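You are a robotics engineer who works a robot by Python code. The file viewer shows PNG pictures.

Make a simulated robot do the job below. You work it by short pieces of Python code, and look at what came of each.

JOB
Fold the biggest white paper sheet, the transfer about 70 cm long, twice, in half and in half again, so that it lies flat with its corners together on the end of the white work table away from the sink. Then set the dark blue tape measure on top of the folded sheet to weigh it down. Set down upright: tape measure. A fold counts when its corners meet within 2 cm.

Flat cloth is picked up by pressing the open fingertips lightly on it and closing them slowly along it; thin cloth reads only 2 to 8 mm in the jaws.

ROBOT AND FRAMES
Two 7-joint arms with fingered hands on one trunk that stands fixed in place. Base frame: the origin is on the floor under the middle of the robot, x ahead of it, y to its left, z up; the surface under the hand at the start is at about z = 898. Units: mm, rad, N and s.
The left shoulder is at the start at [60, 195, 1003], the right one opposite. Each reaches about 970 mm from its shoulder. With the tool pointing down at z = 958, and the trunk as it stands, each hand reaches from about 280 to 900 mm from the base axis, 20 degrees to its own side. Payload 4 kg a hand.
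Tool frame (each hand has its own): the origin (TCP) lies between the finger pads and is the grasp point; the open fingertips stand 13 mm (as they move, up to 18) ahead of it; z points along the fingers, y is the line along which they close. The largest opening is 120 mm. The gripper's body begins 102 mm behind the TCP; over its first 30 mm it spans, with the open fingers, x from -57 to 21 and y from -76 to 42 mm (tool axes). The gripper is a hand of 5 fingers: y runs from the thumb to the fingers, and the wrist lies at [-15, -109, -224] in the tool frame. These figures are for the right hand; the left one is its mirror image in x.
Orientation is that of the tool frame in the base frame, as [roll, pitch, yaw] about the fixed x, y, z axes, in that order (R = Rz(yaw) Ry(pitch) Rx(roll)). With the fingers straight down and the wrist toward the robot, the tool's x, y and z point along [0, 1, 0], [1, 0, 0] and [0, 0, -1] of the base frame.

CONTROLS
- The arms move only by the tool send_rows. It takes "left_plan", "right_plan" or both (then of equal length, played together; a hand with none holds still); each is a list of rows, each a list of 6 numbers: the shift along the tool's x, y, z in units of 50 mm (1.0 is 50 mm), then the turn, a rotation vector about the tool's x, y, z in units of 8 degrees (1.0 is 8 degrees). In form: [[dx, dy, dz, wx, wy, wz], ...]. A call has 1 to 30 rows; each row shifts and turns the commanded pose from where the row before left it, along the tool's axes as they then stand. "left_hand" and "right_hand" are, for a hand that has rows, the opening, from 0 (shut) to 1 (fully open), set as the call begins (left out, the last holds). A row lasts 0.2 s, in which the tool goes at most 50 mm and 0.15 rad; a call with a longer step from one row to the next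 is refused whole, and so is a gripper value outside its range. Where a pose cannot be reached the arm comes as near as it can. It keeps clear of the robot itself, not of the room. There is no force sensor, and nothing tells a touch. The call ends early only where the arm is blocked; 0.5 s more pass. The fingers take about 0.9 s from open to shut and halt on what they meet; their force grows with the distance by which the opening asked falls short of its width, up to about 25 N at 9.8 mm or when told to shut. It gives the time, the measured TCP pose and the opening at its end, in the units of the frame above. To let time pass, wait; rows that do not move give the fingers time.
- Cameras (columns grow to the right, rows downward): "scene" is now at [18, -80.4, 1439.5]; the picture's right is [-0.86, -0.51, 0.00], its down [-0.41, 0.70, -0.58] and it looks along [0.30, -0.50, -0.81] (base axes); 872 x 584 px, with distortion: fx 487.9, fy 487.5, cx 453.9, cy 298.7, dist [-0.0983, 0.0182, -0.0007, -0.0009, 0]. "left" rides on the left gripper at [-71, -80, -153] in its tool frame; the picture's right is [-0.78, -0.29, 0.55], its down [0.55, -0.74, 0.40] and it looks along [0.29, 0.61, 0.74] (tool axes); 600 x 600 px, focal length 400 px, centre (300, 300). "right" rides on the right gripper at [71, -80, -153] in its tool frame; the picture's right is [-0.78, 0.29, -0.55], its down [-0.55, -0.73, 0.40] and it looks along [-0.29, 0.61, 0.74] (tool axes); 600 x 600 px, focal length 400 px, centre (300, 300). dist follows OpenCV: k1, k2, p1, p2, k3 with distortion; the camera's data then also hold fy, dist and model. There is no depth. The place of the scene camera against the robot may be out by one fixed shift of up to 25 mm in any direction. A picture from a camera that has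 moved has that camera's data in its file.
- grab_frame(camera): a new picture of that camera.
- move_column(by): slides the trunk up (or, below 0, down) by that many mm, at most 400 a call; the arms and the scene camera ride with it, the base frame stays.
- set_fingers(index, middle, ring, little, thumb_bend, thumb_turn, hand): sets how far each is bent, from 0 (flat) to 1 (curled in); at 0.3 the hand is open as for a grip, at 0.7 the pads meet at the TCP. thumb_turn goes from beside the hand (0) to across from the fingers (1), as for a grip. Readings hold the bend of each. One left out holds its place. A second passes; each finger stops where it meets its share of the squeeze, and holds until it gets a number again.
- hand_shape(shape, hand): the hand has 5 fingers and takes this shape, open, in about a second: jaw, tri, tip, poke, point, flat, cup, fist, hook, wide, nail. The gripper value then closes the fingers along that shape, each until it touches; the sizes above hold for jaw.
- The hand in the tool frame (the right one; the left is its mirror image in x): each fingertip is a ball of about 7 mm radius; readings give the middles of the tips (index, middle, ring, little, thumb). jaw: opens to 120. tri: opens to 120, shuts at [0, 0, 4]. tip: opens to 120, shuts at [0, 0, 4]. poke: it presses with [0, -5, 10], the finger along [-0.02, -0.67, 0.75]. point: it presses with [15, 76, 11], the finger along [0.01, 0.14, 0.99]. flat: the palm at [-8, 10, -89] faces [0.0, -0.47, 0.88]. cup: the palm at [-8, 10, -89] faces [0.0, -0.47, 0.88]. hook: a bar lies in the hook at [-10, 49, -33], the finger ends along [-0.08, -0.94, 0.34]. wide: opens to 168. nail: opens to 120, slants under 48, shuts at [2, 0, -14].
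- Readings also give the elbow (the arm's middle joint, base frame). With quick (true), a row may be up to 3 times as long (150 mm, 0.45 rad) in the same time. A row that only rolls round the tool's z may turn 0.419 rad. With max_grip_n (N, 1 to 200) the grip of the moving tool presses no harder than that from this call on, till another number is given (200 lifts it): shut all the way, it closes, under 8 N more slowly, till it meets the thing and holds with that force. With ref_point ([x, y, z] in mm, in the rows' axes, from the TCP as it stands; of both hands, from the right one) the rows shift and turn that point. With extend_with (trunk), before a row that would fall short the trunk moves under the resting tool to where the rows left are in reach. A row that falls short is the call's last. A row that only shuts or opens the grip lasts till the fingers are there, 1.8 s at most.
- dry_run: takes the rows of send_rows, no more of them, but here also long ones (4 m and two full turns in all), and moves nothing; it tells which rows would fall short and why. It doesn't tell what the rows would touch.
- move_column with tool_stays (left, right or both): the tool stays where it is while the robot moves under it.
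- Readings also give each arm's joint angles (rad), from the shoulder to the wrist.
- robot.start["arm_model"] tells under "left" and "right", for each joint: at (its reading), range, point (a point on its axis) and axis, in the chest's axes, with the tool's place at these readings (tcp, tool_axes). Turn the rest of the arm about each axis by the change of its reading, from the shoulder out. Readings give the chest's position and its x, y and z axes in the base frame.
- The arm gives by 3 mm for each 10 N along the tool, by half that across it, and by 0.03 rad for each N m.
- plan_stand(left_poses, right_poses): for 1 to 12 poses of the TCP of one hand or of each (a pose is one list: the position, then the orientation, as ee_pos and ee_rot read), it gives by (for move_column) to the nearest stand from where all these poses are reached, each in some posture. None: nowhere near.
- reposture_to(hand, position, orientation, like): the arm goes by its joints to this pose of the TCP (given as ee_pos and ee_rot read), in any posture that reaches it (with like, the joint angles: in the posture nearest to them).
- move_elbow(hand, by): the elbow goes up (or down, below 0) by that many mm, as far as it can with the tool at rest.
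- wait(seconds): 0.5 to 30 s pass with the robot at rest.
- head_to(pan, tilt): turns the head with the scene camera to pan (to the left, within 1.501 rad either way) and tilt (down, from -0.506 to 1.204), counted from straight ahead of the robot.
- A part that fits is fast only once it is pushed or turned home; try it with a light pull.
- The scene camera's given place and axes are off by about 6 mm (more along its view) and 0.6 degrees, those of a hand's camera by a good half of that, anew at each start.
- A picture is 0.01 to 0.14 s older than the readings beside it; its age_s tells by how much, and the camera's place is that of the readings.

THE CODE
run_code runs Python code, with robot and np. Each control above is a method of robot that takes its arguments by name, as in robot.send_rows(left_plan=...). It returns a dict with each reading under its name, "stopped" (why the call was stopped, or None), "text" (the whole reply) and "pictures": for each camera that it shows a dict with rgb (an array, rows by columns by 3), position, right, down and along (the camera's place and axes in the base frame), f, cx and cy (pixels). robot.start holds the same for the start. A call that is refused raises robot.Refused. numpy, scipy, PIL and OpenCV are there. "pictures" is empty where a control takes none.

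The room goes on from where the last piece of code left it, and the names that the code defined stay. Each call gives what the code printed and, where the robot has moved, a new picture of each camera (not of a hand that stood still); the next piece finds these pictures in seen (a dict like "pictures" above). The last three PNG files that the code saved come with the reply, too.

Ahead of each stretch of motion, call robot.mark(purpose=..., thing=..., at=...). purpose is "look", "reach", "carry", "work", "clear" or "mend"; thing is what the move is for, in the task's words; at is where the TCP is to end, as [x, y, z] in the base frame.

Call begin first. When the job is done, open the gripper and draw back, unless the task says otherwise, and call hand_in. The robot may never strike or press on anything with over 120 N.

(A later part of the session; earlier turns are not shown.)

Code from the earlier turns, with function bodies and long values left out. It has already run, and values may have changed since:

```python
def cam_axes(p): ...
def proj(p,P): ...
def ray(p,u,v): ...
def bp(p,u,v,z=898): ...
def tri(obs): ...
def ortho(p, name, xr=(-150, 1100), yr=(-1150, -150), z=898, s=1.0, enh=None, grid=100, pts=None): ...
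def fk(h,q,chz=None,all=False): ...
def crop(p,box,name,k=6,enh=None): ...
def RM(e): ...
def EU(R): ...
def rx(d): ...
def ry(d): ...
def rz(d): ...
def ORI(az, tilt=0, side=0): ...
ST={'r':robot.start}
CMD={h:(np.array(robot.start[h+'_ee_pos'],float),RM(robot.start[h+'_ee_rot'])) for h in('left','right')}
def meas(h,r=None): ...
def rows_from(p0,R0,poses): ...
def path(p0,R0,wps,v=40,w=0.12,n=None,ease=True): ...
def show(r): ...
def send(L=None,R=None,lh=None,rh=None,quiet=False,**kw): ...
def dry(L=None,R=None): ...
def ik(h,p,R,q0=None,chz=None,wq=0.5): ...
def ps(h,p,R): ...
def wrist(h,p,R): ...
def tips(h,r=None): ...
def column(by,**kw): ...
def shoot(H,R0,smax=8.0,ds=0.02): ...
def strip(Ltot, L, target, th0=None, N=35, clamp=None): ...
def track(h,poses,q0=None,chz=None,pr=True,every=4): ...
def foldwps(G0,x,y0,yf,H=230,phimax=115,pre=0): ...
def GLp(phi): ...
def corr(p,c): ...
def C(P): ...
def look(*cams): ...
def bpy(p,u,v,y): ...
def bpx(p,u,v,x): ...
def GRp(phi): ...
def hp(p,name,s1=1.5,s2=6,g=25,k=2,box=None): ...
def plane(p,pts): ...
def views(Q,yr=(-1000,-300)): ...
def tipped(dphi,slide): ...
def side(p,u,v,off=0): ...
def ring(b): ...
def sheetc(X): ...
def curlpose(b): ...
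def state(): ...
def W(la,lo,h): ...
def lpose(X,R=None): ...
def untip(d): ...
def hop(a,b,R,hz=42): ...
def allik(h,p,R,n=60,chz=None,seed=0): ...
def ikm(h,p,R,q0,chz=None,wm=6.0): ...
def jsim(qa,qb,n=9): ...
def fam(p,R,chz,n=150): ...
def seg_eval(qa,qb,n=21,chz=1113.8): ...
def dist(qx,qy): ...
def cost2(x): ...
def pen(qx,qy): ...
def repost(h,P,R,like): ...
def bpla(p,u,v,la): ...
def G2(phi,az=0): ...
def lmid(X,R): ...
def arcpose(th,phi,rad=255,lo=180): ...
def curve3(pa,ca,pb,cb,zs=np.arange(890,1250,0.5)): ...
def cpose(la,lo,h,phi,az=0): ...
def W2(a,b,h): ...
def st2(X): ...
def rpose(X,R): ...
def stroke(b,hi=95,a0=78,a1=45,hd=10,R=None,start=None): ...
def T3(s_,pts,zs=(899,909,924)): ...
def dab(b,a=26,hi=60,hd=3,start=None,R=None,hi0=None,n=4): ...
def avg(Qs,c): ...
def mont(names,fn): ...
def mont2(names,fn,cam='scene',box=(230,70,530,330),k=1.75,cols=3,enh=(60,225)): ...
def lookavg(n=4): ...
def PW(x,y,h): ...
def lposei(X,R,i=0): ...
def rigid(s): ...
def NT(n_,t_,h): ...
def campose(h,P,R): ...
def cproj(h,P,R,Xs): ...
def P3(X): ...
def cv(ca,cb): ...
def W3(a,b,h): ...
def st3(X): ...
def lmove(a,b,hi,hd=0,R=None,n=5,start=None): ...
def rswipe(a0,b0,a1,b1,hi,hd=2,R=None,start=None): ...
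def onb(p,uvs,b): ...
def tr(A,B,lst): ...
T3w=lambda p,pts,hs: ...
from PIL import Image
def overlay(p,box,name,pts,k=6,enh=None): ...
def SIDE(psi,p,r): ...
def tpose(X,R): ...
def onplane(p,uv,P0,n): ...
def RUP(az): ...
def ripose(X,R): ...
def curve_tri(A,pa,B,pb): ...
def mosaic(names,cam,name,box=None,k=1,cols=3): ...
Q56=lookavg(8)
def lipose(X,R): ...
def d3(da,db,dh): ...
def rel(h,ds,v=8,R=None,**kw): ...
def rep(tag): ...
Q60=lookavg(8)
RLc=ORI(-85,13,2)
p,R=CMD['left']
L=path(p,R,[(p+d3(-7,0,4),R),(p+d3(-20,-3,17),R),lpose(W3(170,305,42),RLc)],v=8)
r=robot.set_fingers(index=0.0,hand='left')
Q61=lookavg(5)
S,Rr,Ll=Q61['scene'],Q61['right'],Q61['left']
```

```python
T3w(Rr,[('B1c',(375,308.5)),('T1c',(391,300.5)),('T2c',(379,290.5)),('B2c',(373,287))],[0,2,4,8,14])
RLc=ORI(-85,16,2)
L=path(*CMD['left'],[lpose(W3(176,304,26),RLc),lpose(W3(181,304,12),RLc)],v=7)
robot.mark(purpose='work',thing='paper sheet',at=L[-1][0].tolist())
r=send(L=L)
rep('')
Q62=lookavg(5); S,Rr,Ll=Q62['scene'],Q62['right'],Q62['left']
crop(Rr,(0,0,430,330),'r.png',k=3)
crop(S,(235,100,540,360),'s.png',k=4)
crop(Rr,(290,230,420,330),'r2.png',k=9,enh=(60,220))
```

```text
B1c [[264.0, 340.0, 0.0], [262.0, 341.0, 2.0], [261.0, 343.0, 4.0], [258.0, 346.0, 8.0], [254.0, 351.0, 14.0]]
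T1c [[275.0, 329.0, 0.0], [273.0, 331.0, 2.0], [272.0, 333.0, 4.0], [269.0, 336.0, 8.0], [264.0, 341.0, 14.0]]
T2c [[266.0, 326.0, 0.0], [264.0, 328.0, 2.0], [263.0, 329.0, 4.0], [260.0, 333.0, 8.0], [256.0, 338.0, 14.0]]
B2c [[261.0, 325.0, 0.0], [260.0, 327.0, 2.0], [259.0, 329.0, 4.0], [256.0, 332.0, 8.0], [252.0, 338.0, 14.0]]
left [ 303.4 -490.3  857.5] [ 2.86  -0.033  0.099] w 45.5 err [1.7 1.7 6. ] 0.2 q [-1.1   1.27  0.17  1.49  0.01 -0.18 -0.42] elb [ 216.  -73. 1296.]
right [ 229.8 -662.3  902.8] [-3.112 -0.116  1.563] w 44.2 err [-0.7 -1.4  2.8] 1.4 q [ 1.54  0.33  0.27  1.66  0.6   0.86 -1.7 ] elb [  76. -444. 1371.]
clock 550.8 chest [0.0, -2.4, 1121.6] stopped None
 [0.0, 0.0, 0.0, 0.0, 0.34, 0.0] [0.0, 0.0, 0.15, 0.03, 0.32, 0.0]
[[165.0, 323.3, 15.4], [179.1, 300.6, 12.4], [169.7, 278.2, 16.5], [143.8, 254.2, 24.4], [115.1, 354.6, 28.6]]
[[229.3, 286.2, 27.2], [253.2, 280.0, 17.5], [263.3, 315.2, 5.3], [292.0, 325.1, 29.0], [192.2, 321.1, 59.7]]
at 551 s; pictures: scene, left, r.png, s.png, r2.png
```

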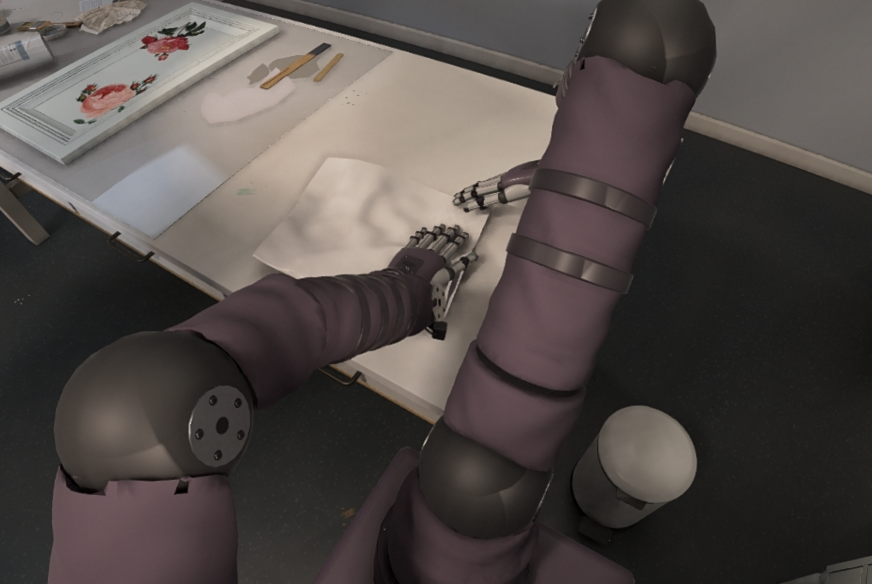

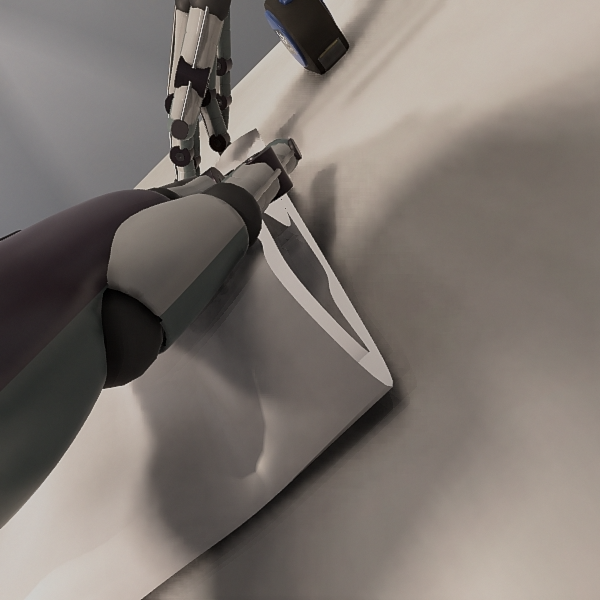

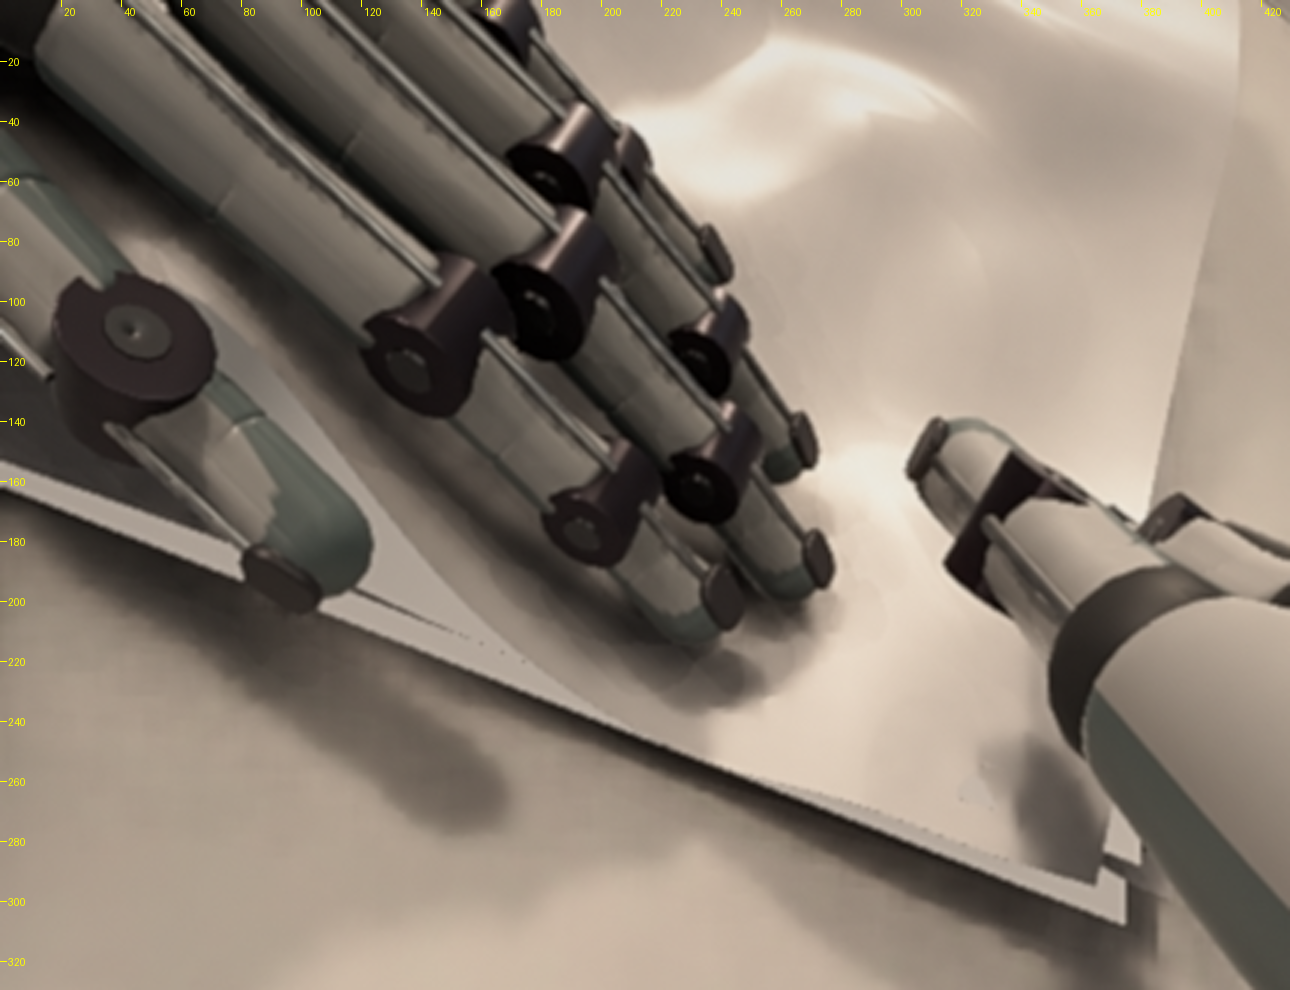

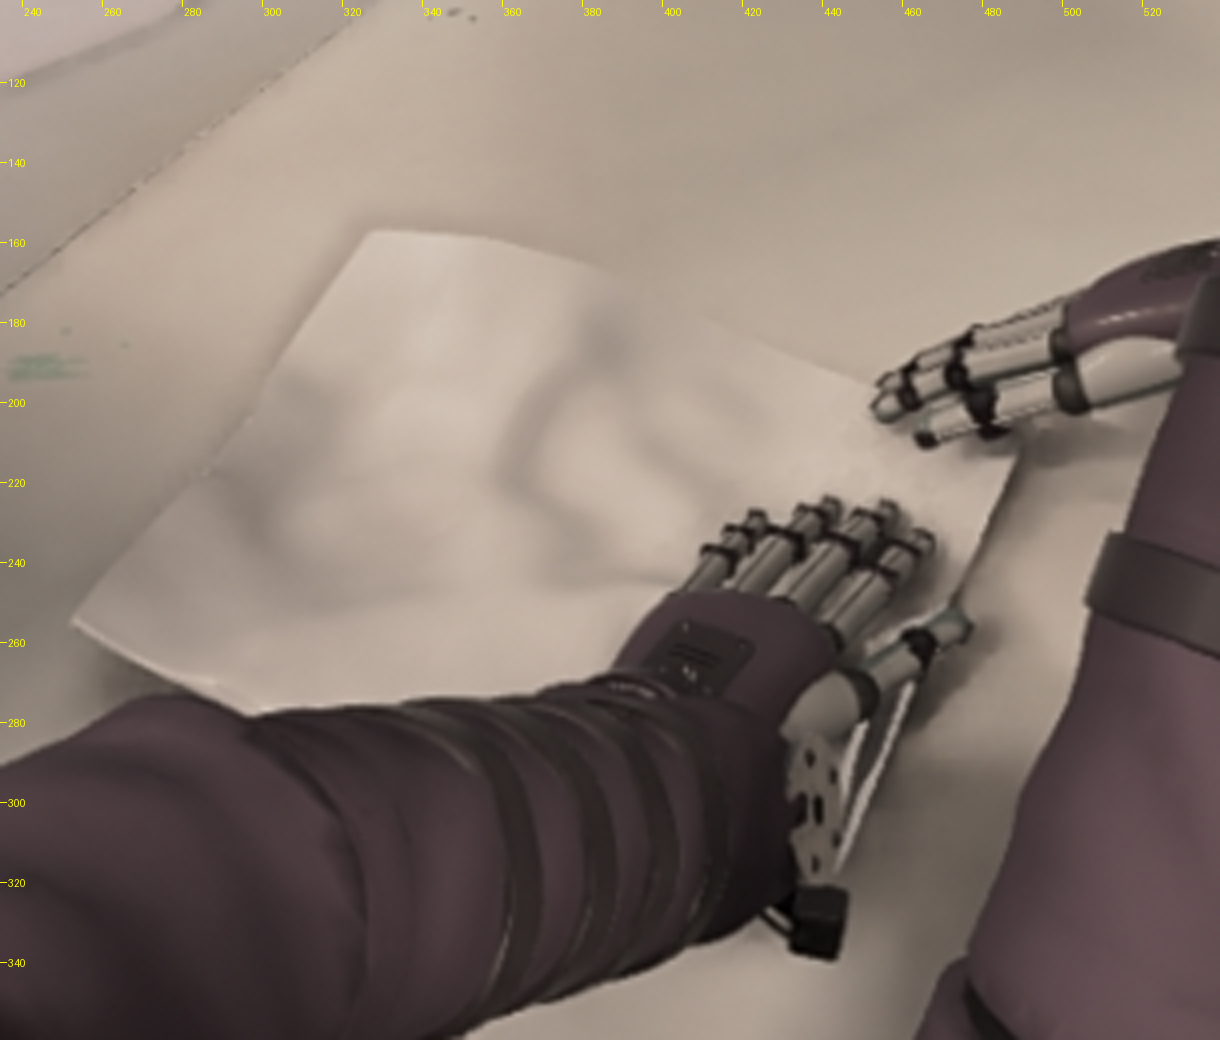

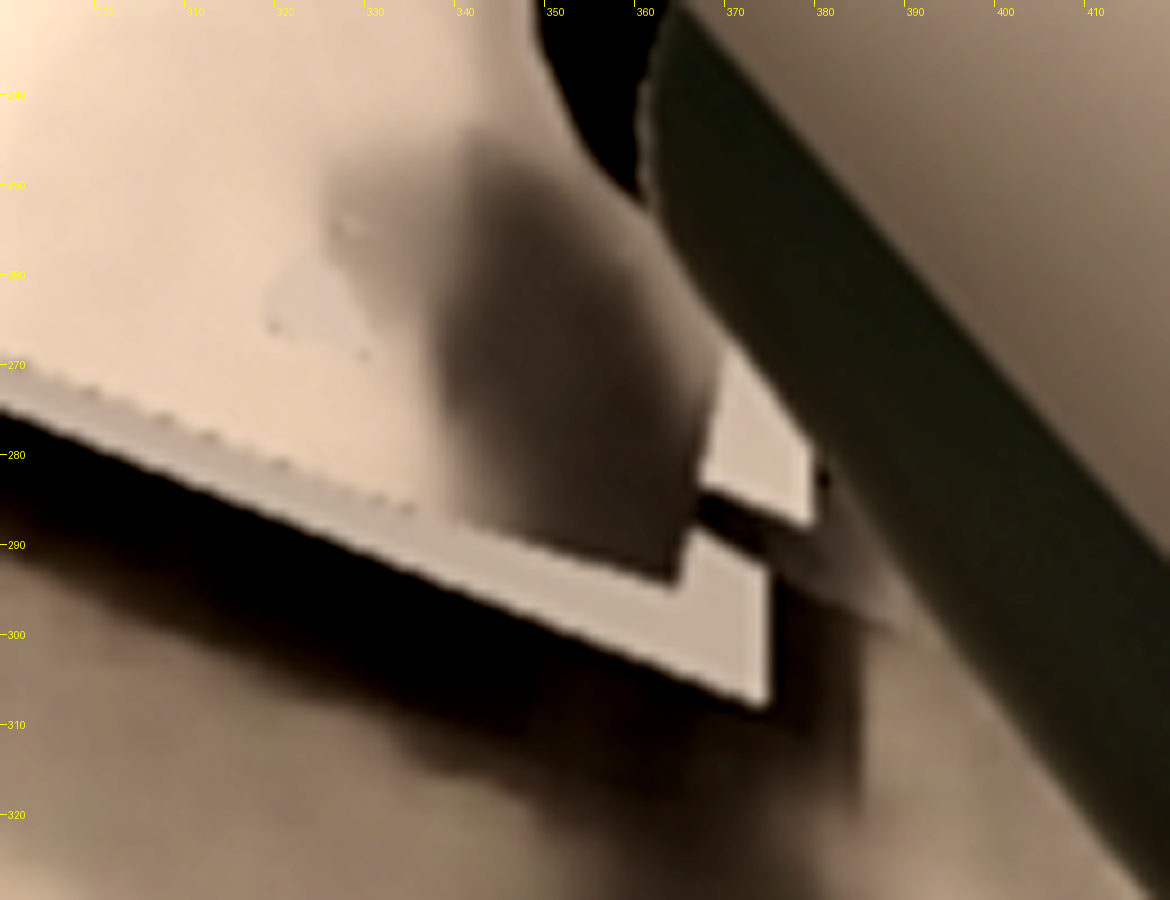

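```python
L=rel('left',[(2,0,-4),(10,-2.5,-5.5)],n=6)
robot.mark(purpose='work',thing='paper sheet',at=L[-1][0].tolist())
r=send(L=L)
rep('')
Q63=lookavg(5); S,Rr,Ll=Q63['scene'],Q63['right'],Q63['left']
crop(Rr,(0,0,430,330),'r.png',k=3)
crop(S,(235,100,540,360),'s.png',k=4)
crop(Rr,(290,230,420,330),'r2.png',k=9,enh=(40,200))
```

```text
left [ 307.1 -500.5  851.8] [ 2.858 -0.033  0.099] w 45.5 err [1.2 0.9 5.8] 0.3 q [-1.09  1.3   0.17  1.44 -0.   -0.17 -0.41] elb [ 218.  -81. 1282.]
right [ 229.8 -662.3  902.8] [-3.112 -0.116  1.563] w 44.2 err [-0.7 -1.4  2.8] 1.4 q [ 1.54  0.33  0.27  1.66  0.6   0.86 -1.7 ] elb [  76. -444. 1371.]
clock 552.4 chest [0.0, -2.3, 1121.6] stopped None
 [0.0, 0.0, 0.0, 0.0, 0.34, 0.0] [0.0, 0.0, 0.15, 0.03, 0.32, 0.0]
[[175.6, 321.4, 9.9], [188.7, 300.2, 7.6], [180.3, 276.3, 11.0], [154.4, 252.3, 18.9], [125.6, 352.7, 23.0]]
[[229.3, 286.2, 27.2], [253.2, 280.0, 17.5], [263.3, 315.2, 5.3], [292.0, 325.1, 29.0], [192.2, 321.1, 59.7]]
at 552 s; pictures: scene, left, r.png, s.png, r2.png
```

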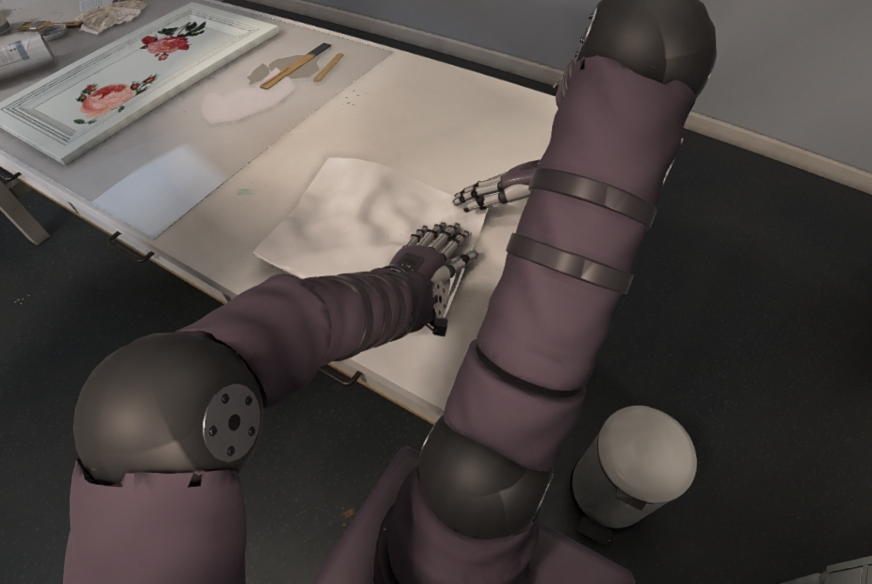

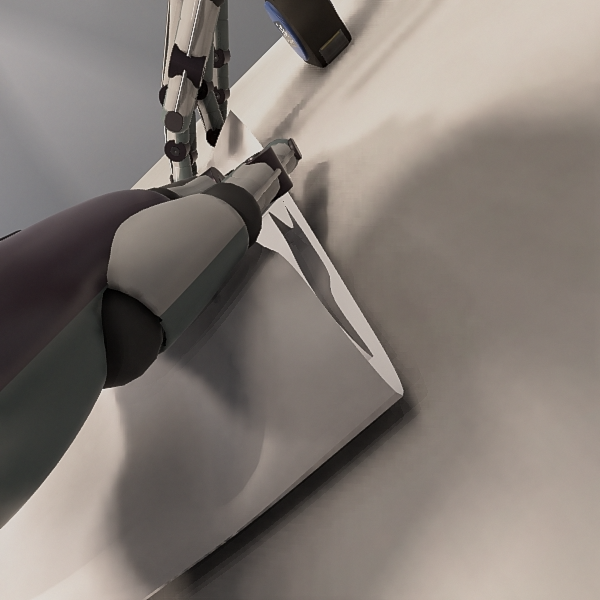

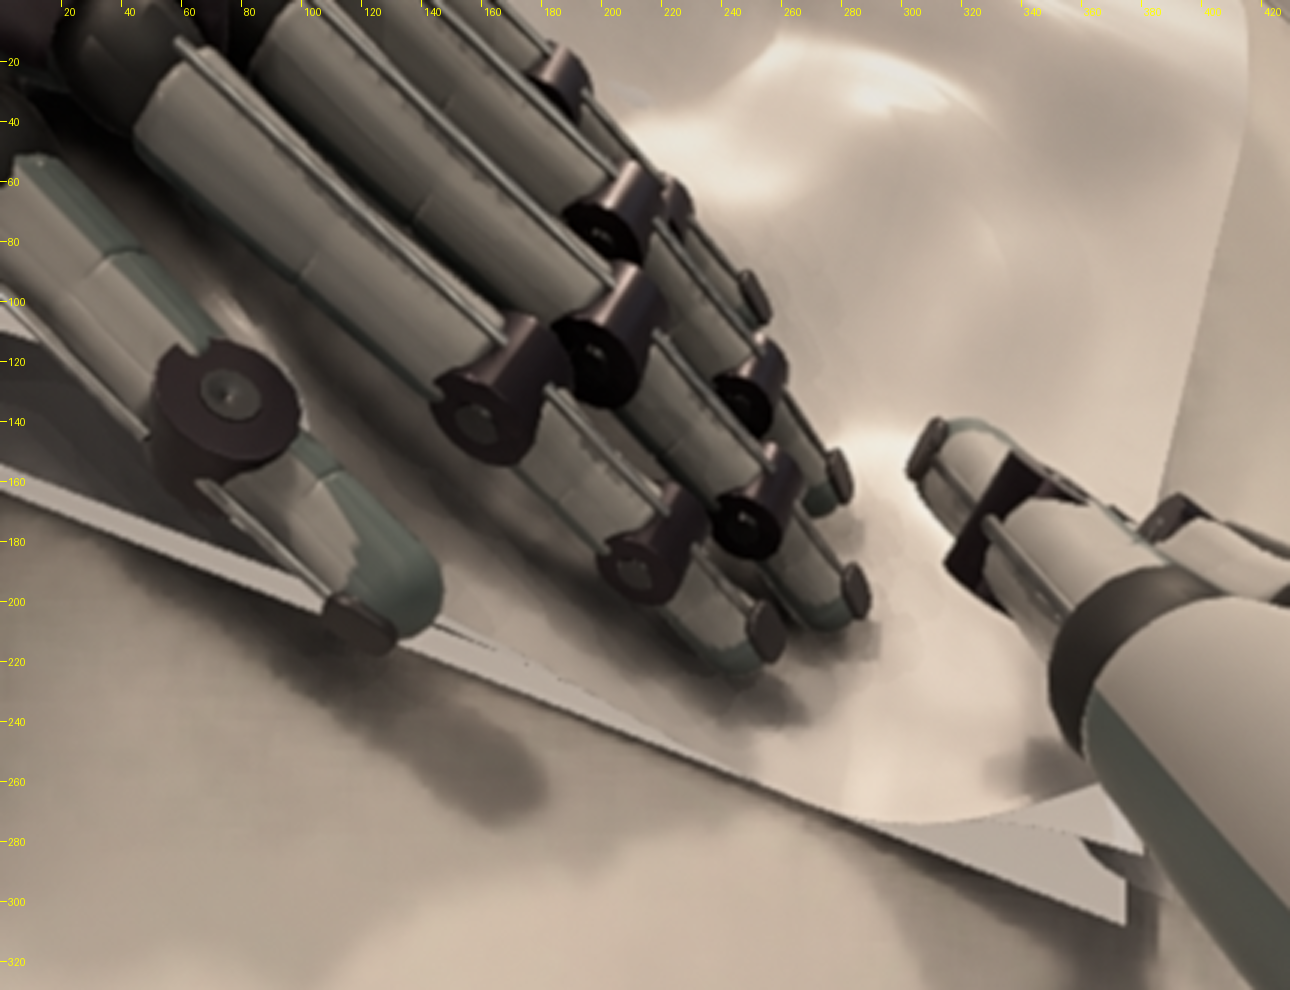

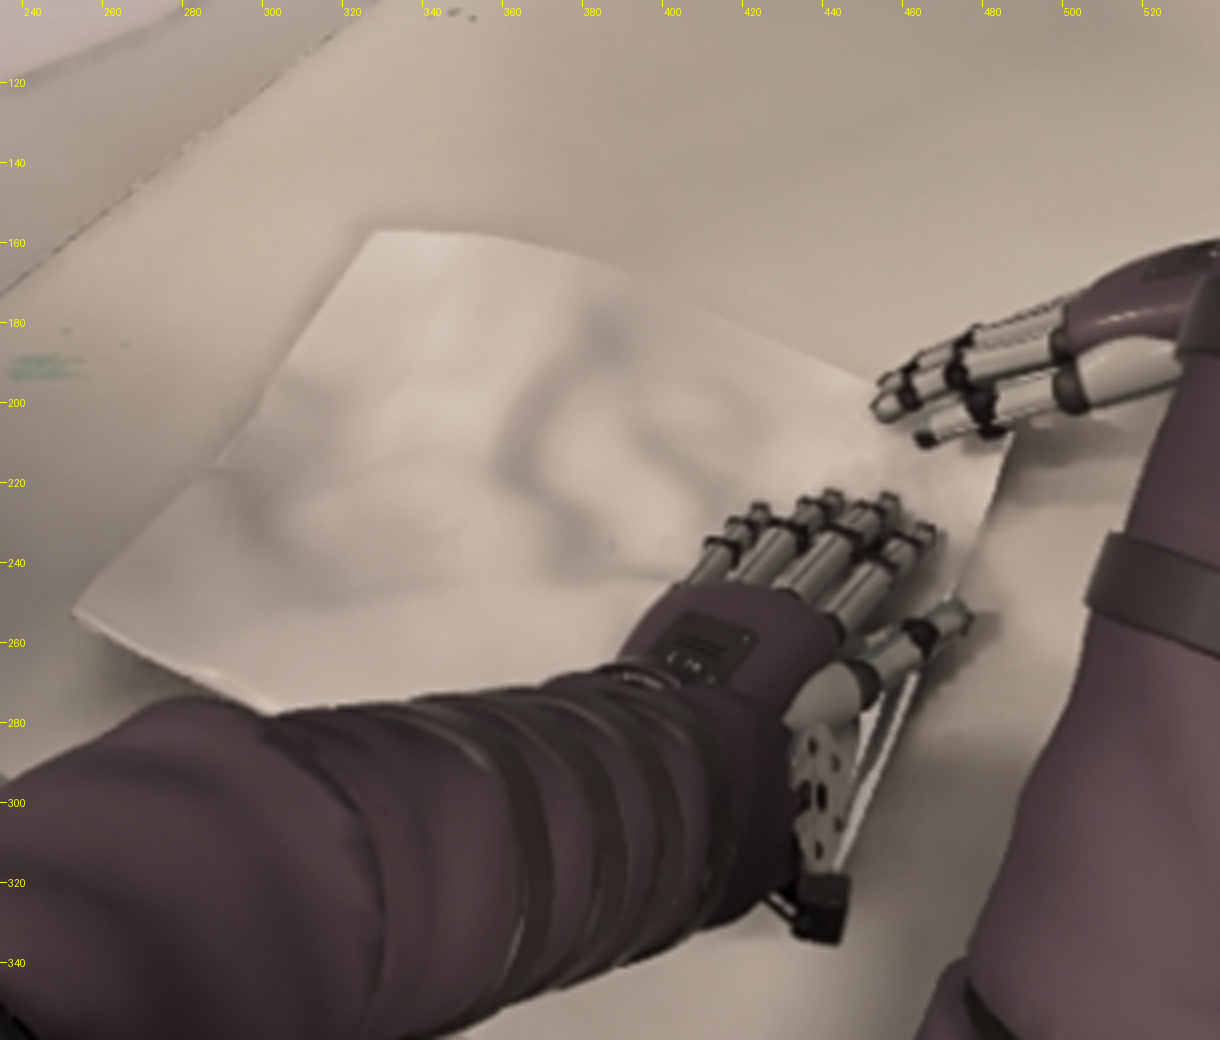

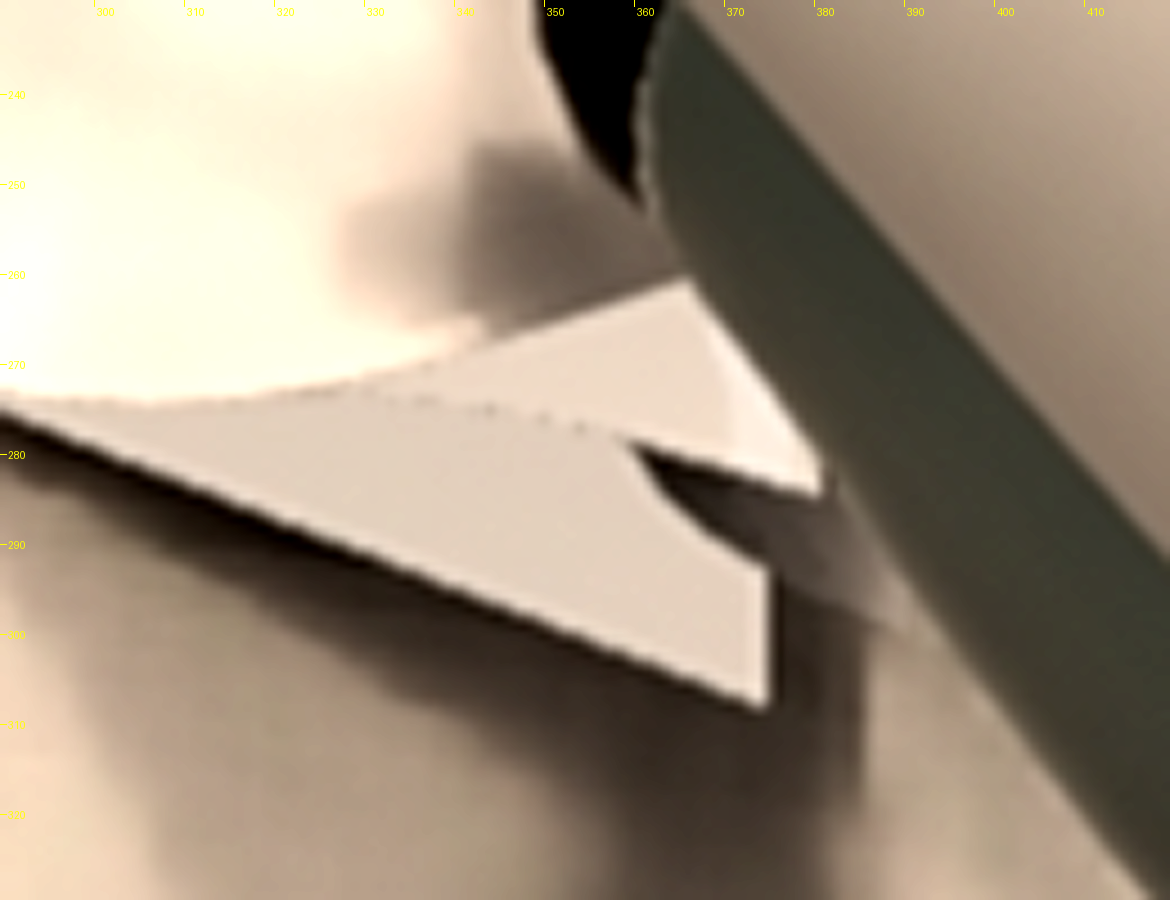

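```python
robot.mark(purpose='work',thing='paper sheet',at=CMD['right'][0].tolist())
r=robot.set_fingers(index=0.19,middle=0.125,hand='right'); ST['r']=r
rep('')
Q64=lookavg(5); S,Rr,Ll=Q64['scene'],Q64['right'],Q64['left']
crop(Rr,(0,0,430,330),'r.png',k=3)
crop(Ll,(150,80,450,420),'l.png',k=3)
crop(Rr,(290,230,420,330),'r2.png',k=9,enh=(40,220))
```

```text
[0.0, 0.0, 0.0, 0.0, 0.34, 0.0] [0.18, 0.1, 0.16, 0.03, 0.34, 0.05]
[[175.8, 321.4, 9.8], [188.9, 300.3, 7.5], [180.5, 276.4, 10.9], [154.6, 252.4, 18.8], [125.8, 352.8, 22.9]]
[[225.8, 314.4, 7.8], [248.3, 296.1, 7.1], [262.8, 315.6, 5.8], [292.0, 323.5, 30.9], [191.9, 320.1, 61.0]]
at 554 s; pictures: scene, right, r.png, l.png, r2.png
```

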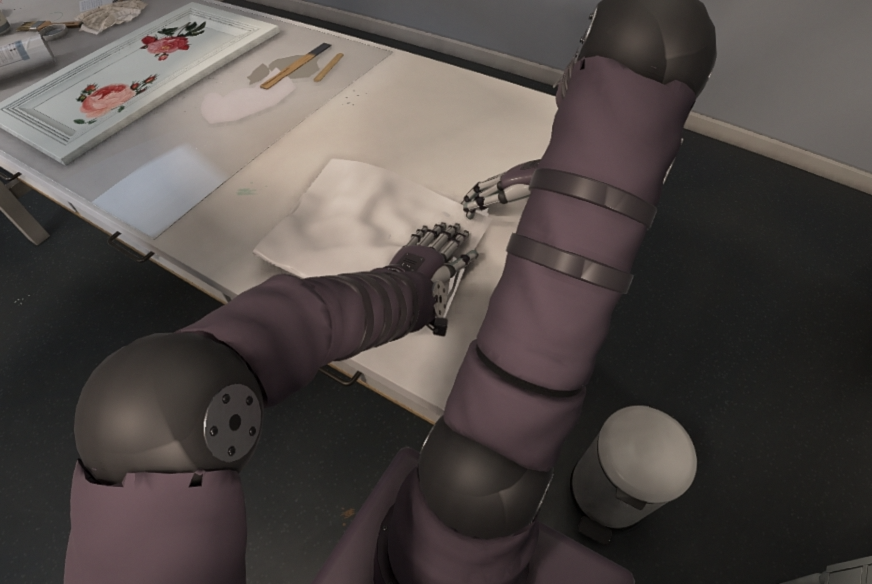

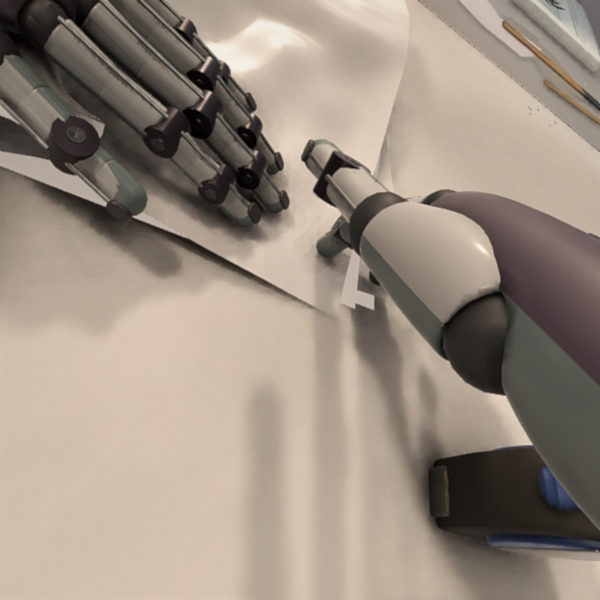

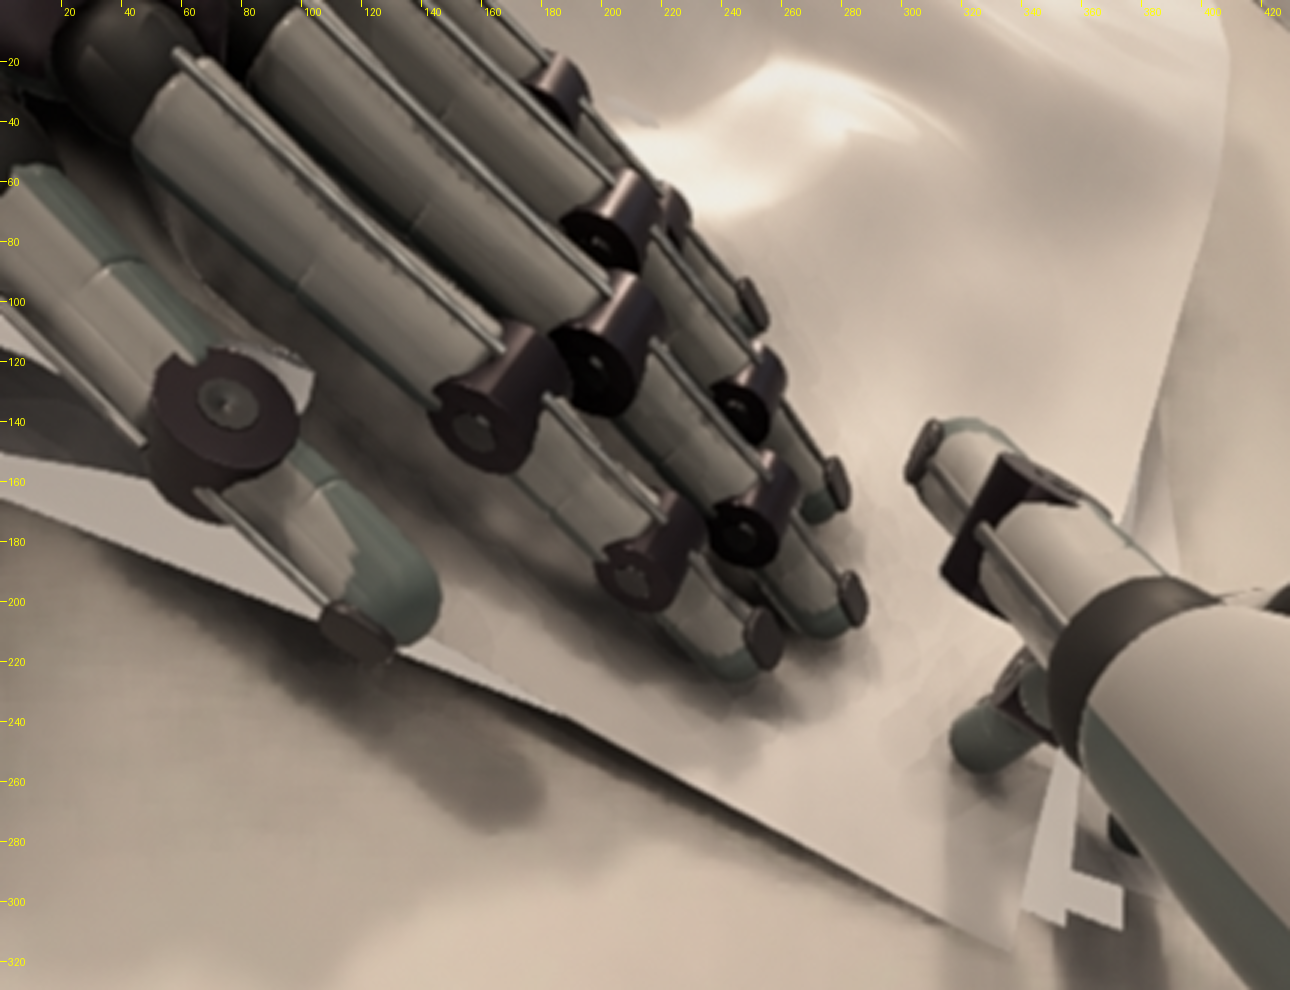

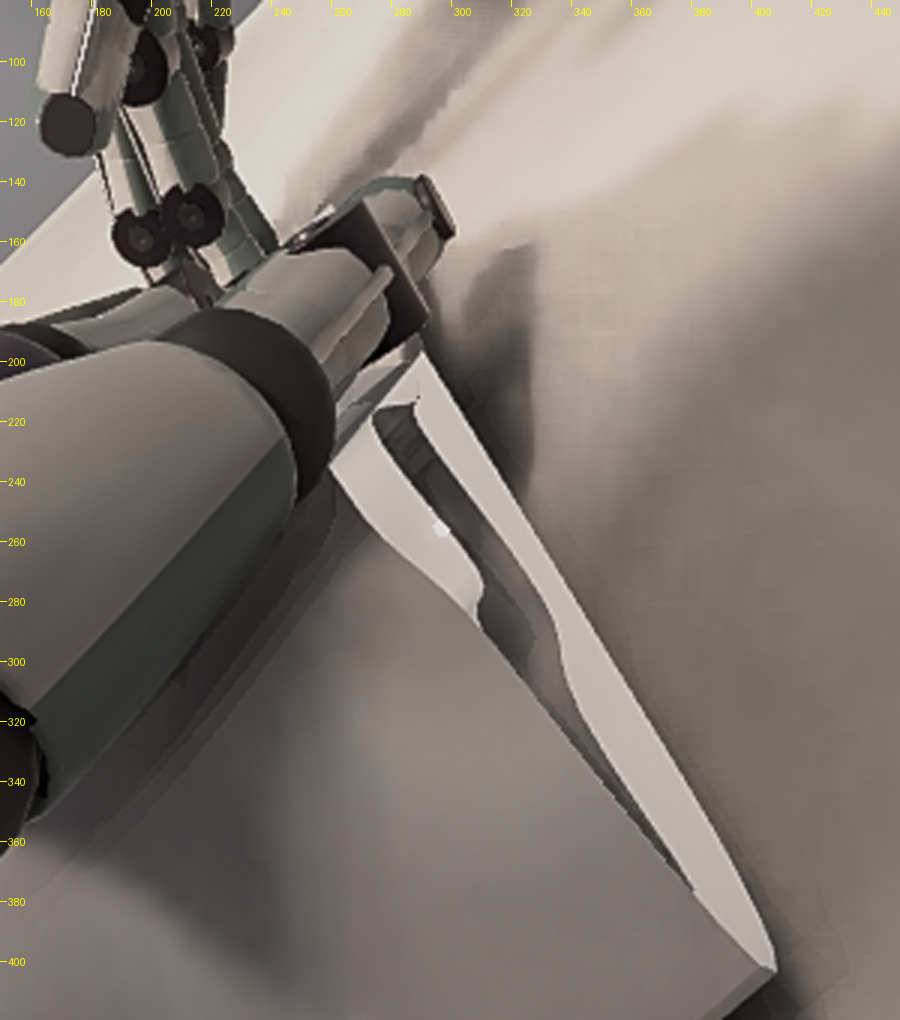

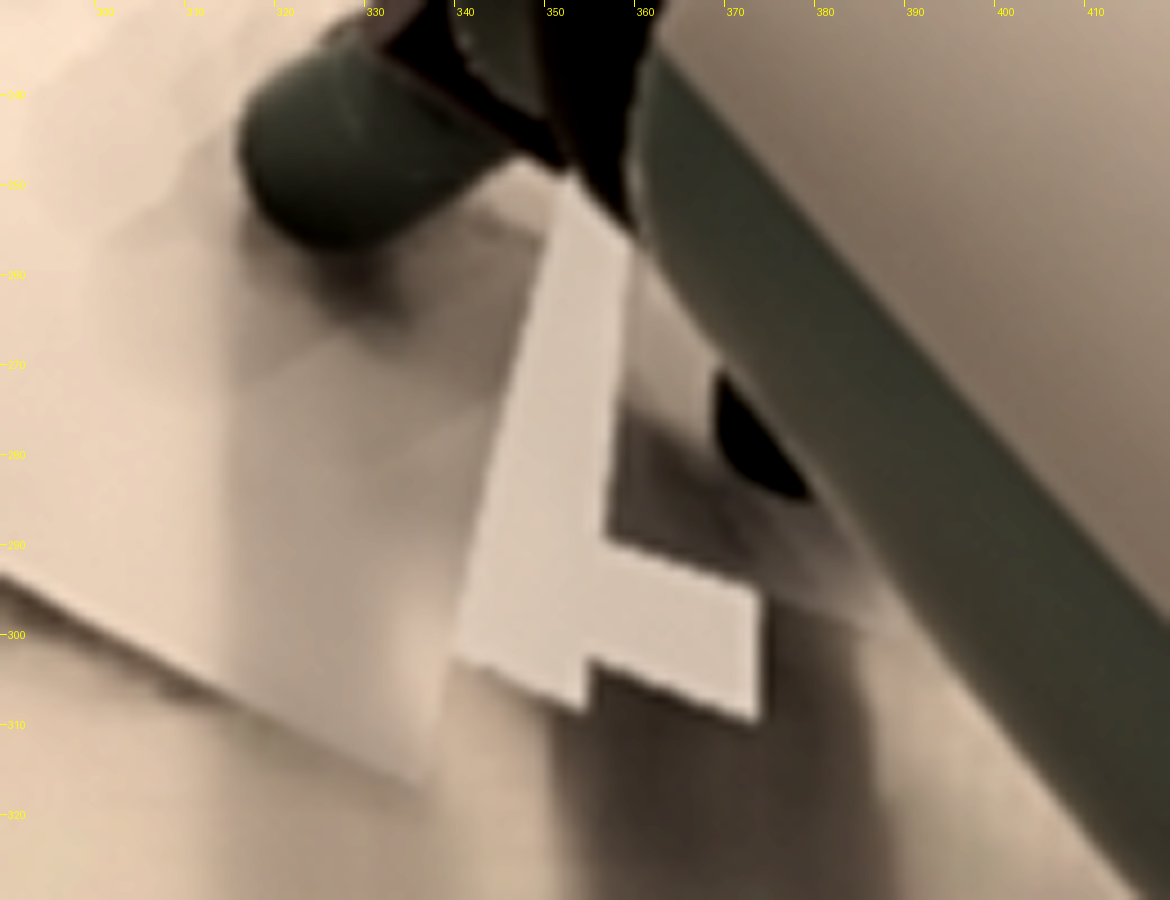

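```python
T3w(Rr,[('B1c',(373.5,310)),('T1c',(390,301)),('T2c',(354.5,308.5)),('B2c',(337,318))],[0,2,4,8])
L=rel('left',[(-4,1,7),(-21,8,7),(-25,9,0)],v=7)
robot.mark(purpose='mend',thing='paper sheet',at=L[-1][0].tolist())
r=send(L=L,quiet=True)
r=robot.set_fingers(index=0.0,middle=0.0,hand='right'); ST['r']=r
rep('')
Q65=lookavg(4); S,Rr,Ll=Q65['scene'],Q65['right'],Q65['left']
crop(Rr,(0,0,430,330),'r.png',k=3)
crop(Rr,(290,230,420,330),'r2.png',k=9,enh=(40,220))
```

```text
B1c [[263.0, 339.0, 0.0], [262.0, 341.0, 2.0], [260.0, 342.0, 4.0], [258.0, 346.0, 8.0]]
T1c [[274.0, 328.0, 0.0], [273.0, 330.0, 2.0], [271.0, 332.0, 4.0], [268.0, 335.0, 8.0]]
T2c [[250.0, 344.0, 0.0], [249.0, 345.0, 2.0], [248.0, 347.0, 4.0], [245.0, 350.0, 8.0]]
B2c [[240.0, 354.0, 0.0], [239.0, 356.0, 2.0], [238.0, 357.0, 4.0], [235.0, 360.0, 8.0]]
 [0.0, 0.0, 0.0, 0.0, 0.34, 0.0] [0.0, 0.0, 0.15, 0.03, 0.34, 0.05]
[[150.8, 330.7, 9.4], [165.3, 308.8, 7.7], [155.4, 285.6, 10.5], [129.5, 261.6, 18.5], [100.8, 362.1, 22.5]]
[[230.4, 285.9, 28.1], [253.9, 279.4, 19.1], [264.2, 315.0, 5.0], [292.6, 324.3, 31.2], [192.3, 320.4, 60.0]]
at 557 s; pictures: scene, right, left, r.png, r2.png
```

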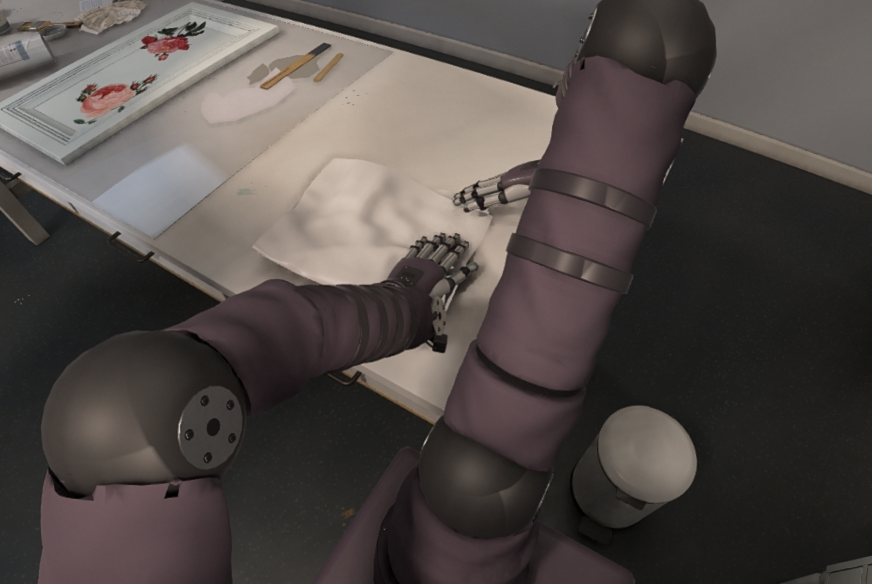

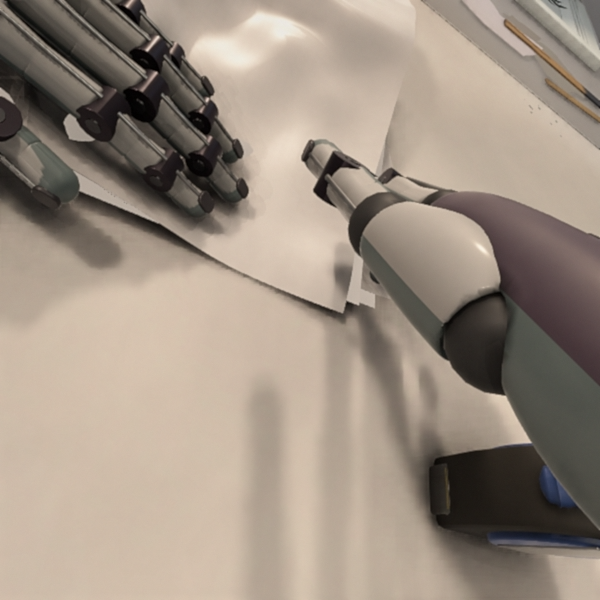

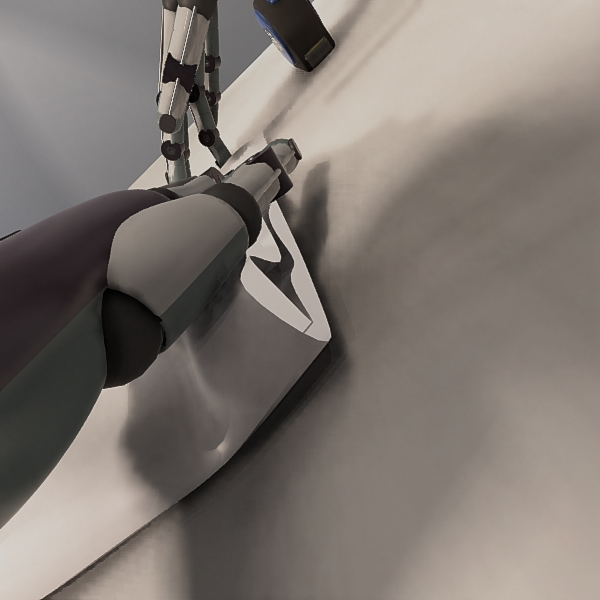

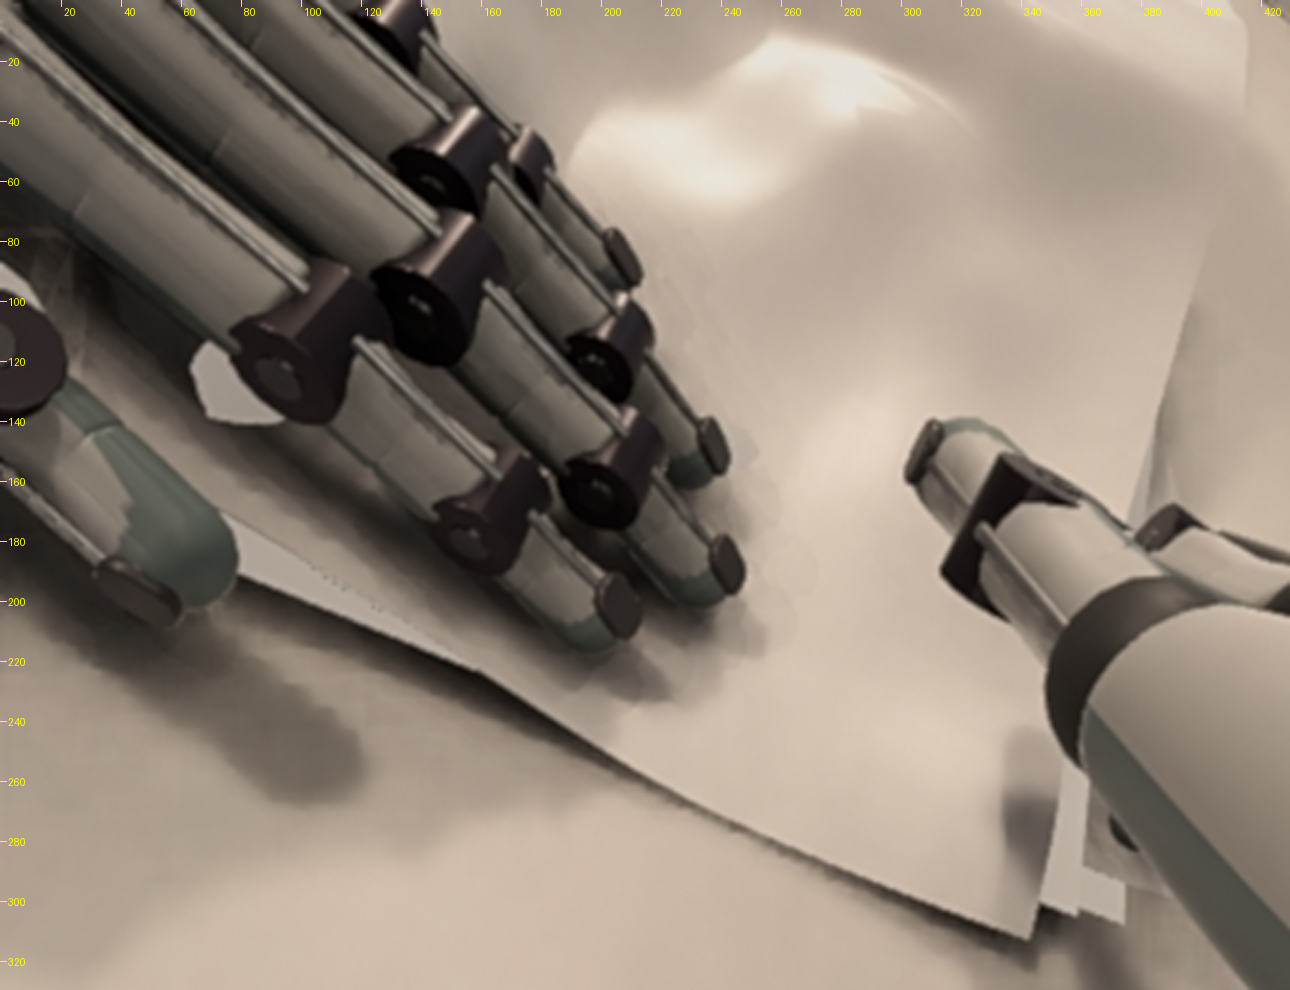

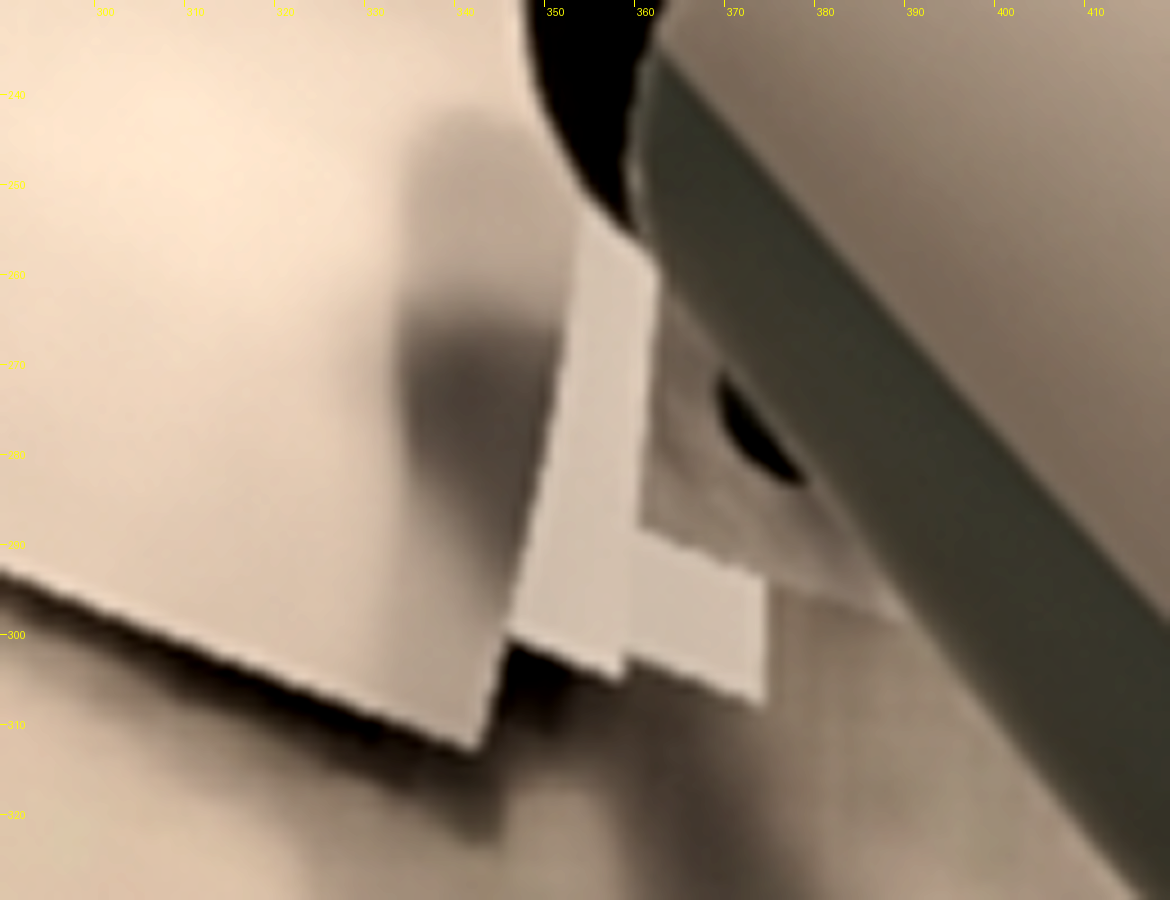

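```python
L=rel('left',[(16,-11.5,0)],n=7)
robot.mark(purpose='work',thing='paper sheet',at=L[-1][0].tolist())
r=send(L=L)
rep('')
Q66=lookavg(5); S,Rr,Ll=Q66['scene'],Q66['right'],Q66['left']
crop(Rr,(0,0,430,330),'r.png',k=3)
crop(Ll,(150,80,450,420),'l.png',k=3)
crop(Rr,(290,230,420,330),'r2.png',k=9,enh=(40,220))
```

```text
left [ 307.6 -490.   853. ] [ 2.86  -0.033  0.099] w 45.5 err [0.8 2.1 7. ] 0.2 q [-1.08  1.28  0.18  1.48 -0.01 -0.18 -0.42] elb [ 219.  -76. 1288.]
right [ 230.6 -662.3  903.2] [-3.112 -0.115  1.562] w 44.8 err [ 0.1 -1.4  3.2] 1.4 q [ 1.54  0.33  0.27  1.66  0.6   0.86 -1.7 ] elb [  77. -443. 1373.]
clock 559.0 chest [0.0, -2.3, 1121.6] stopped None
 [0.0, 0.0, 0.0, 0.0, 0.34, 0.0] [0.0, 0.0, 0.15, 0.03, 0.32, 0.0]
[[165.5, 319.1, 10.9], [179.1, 297.2, 8.3], [170.1, 274.0, 12.0], [144.3, 250.0, 19.9], [115.5, 350.4, 24.1]]
[[230.4, 285.9, 28.2], [253.5, 279.5, 18.9], [264.2, 314.9, 5.1], [292.6, 324.2, 31.3], [192.3, 320.3, 60.1]]
at 559 s; pictures: scene, left, r.png, l.png, r2.png
```

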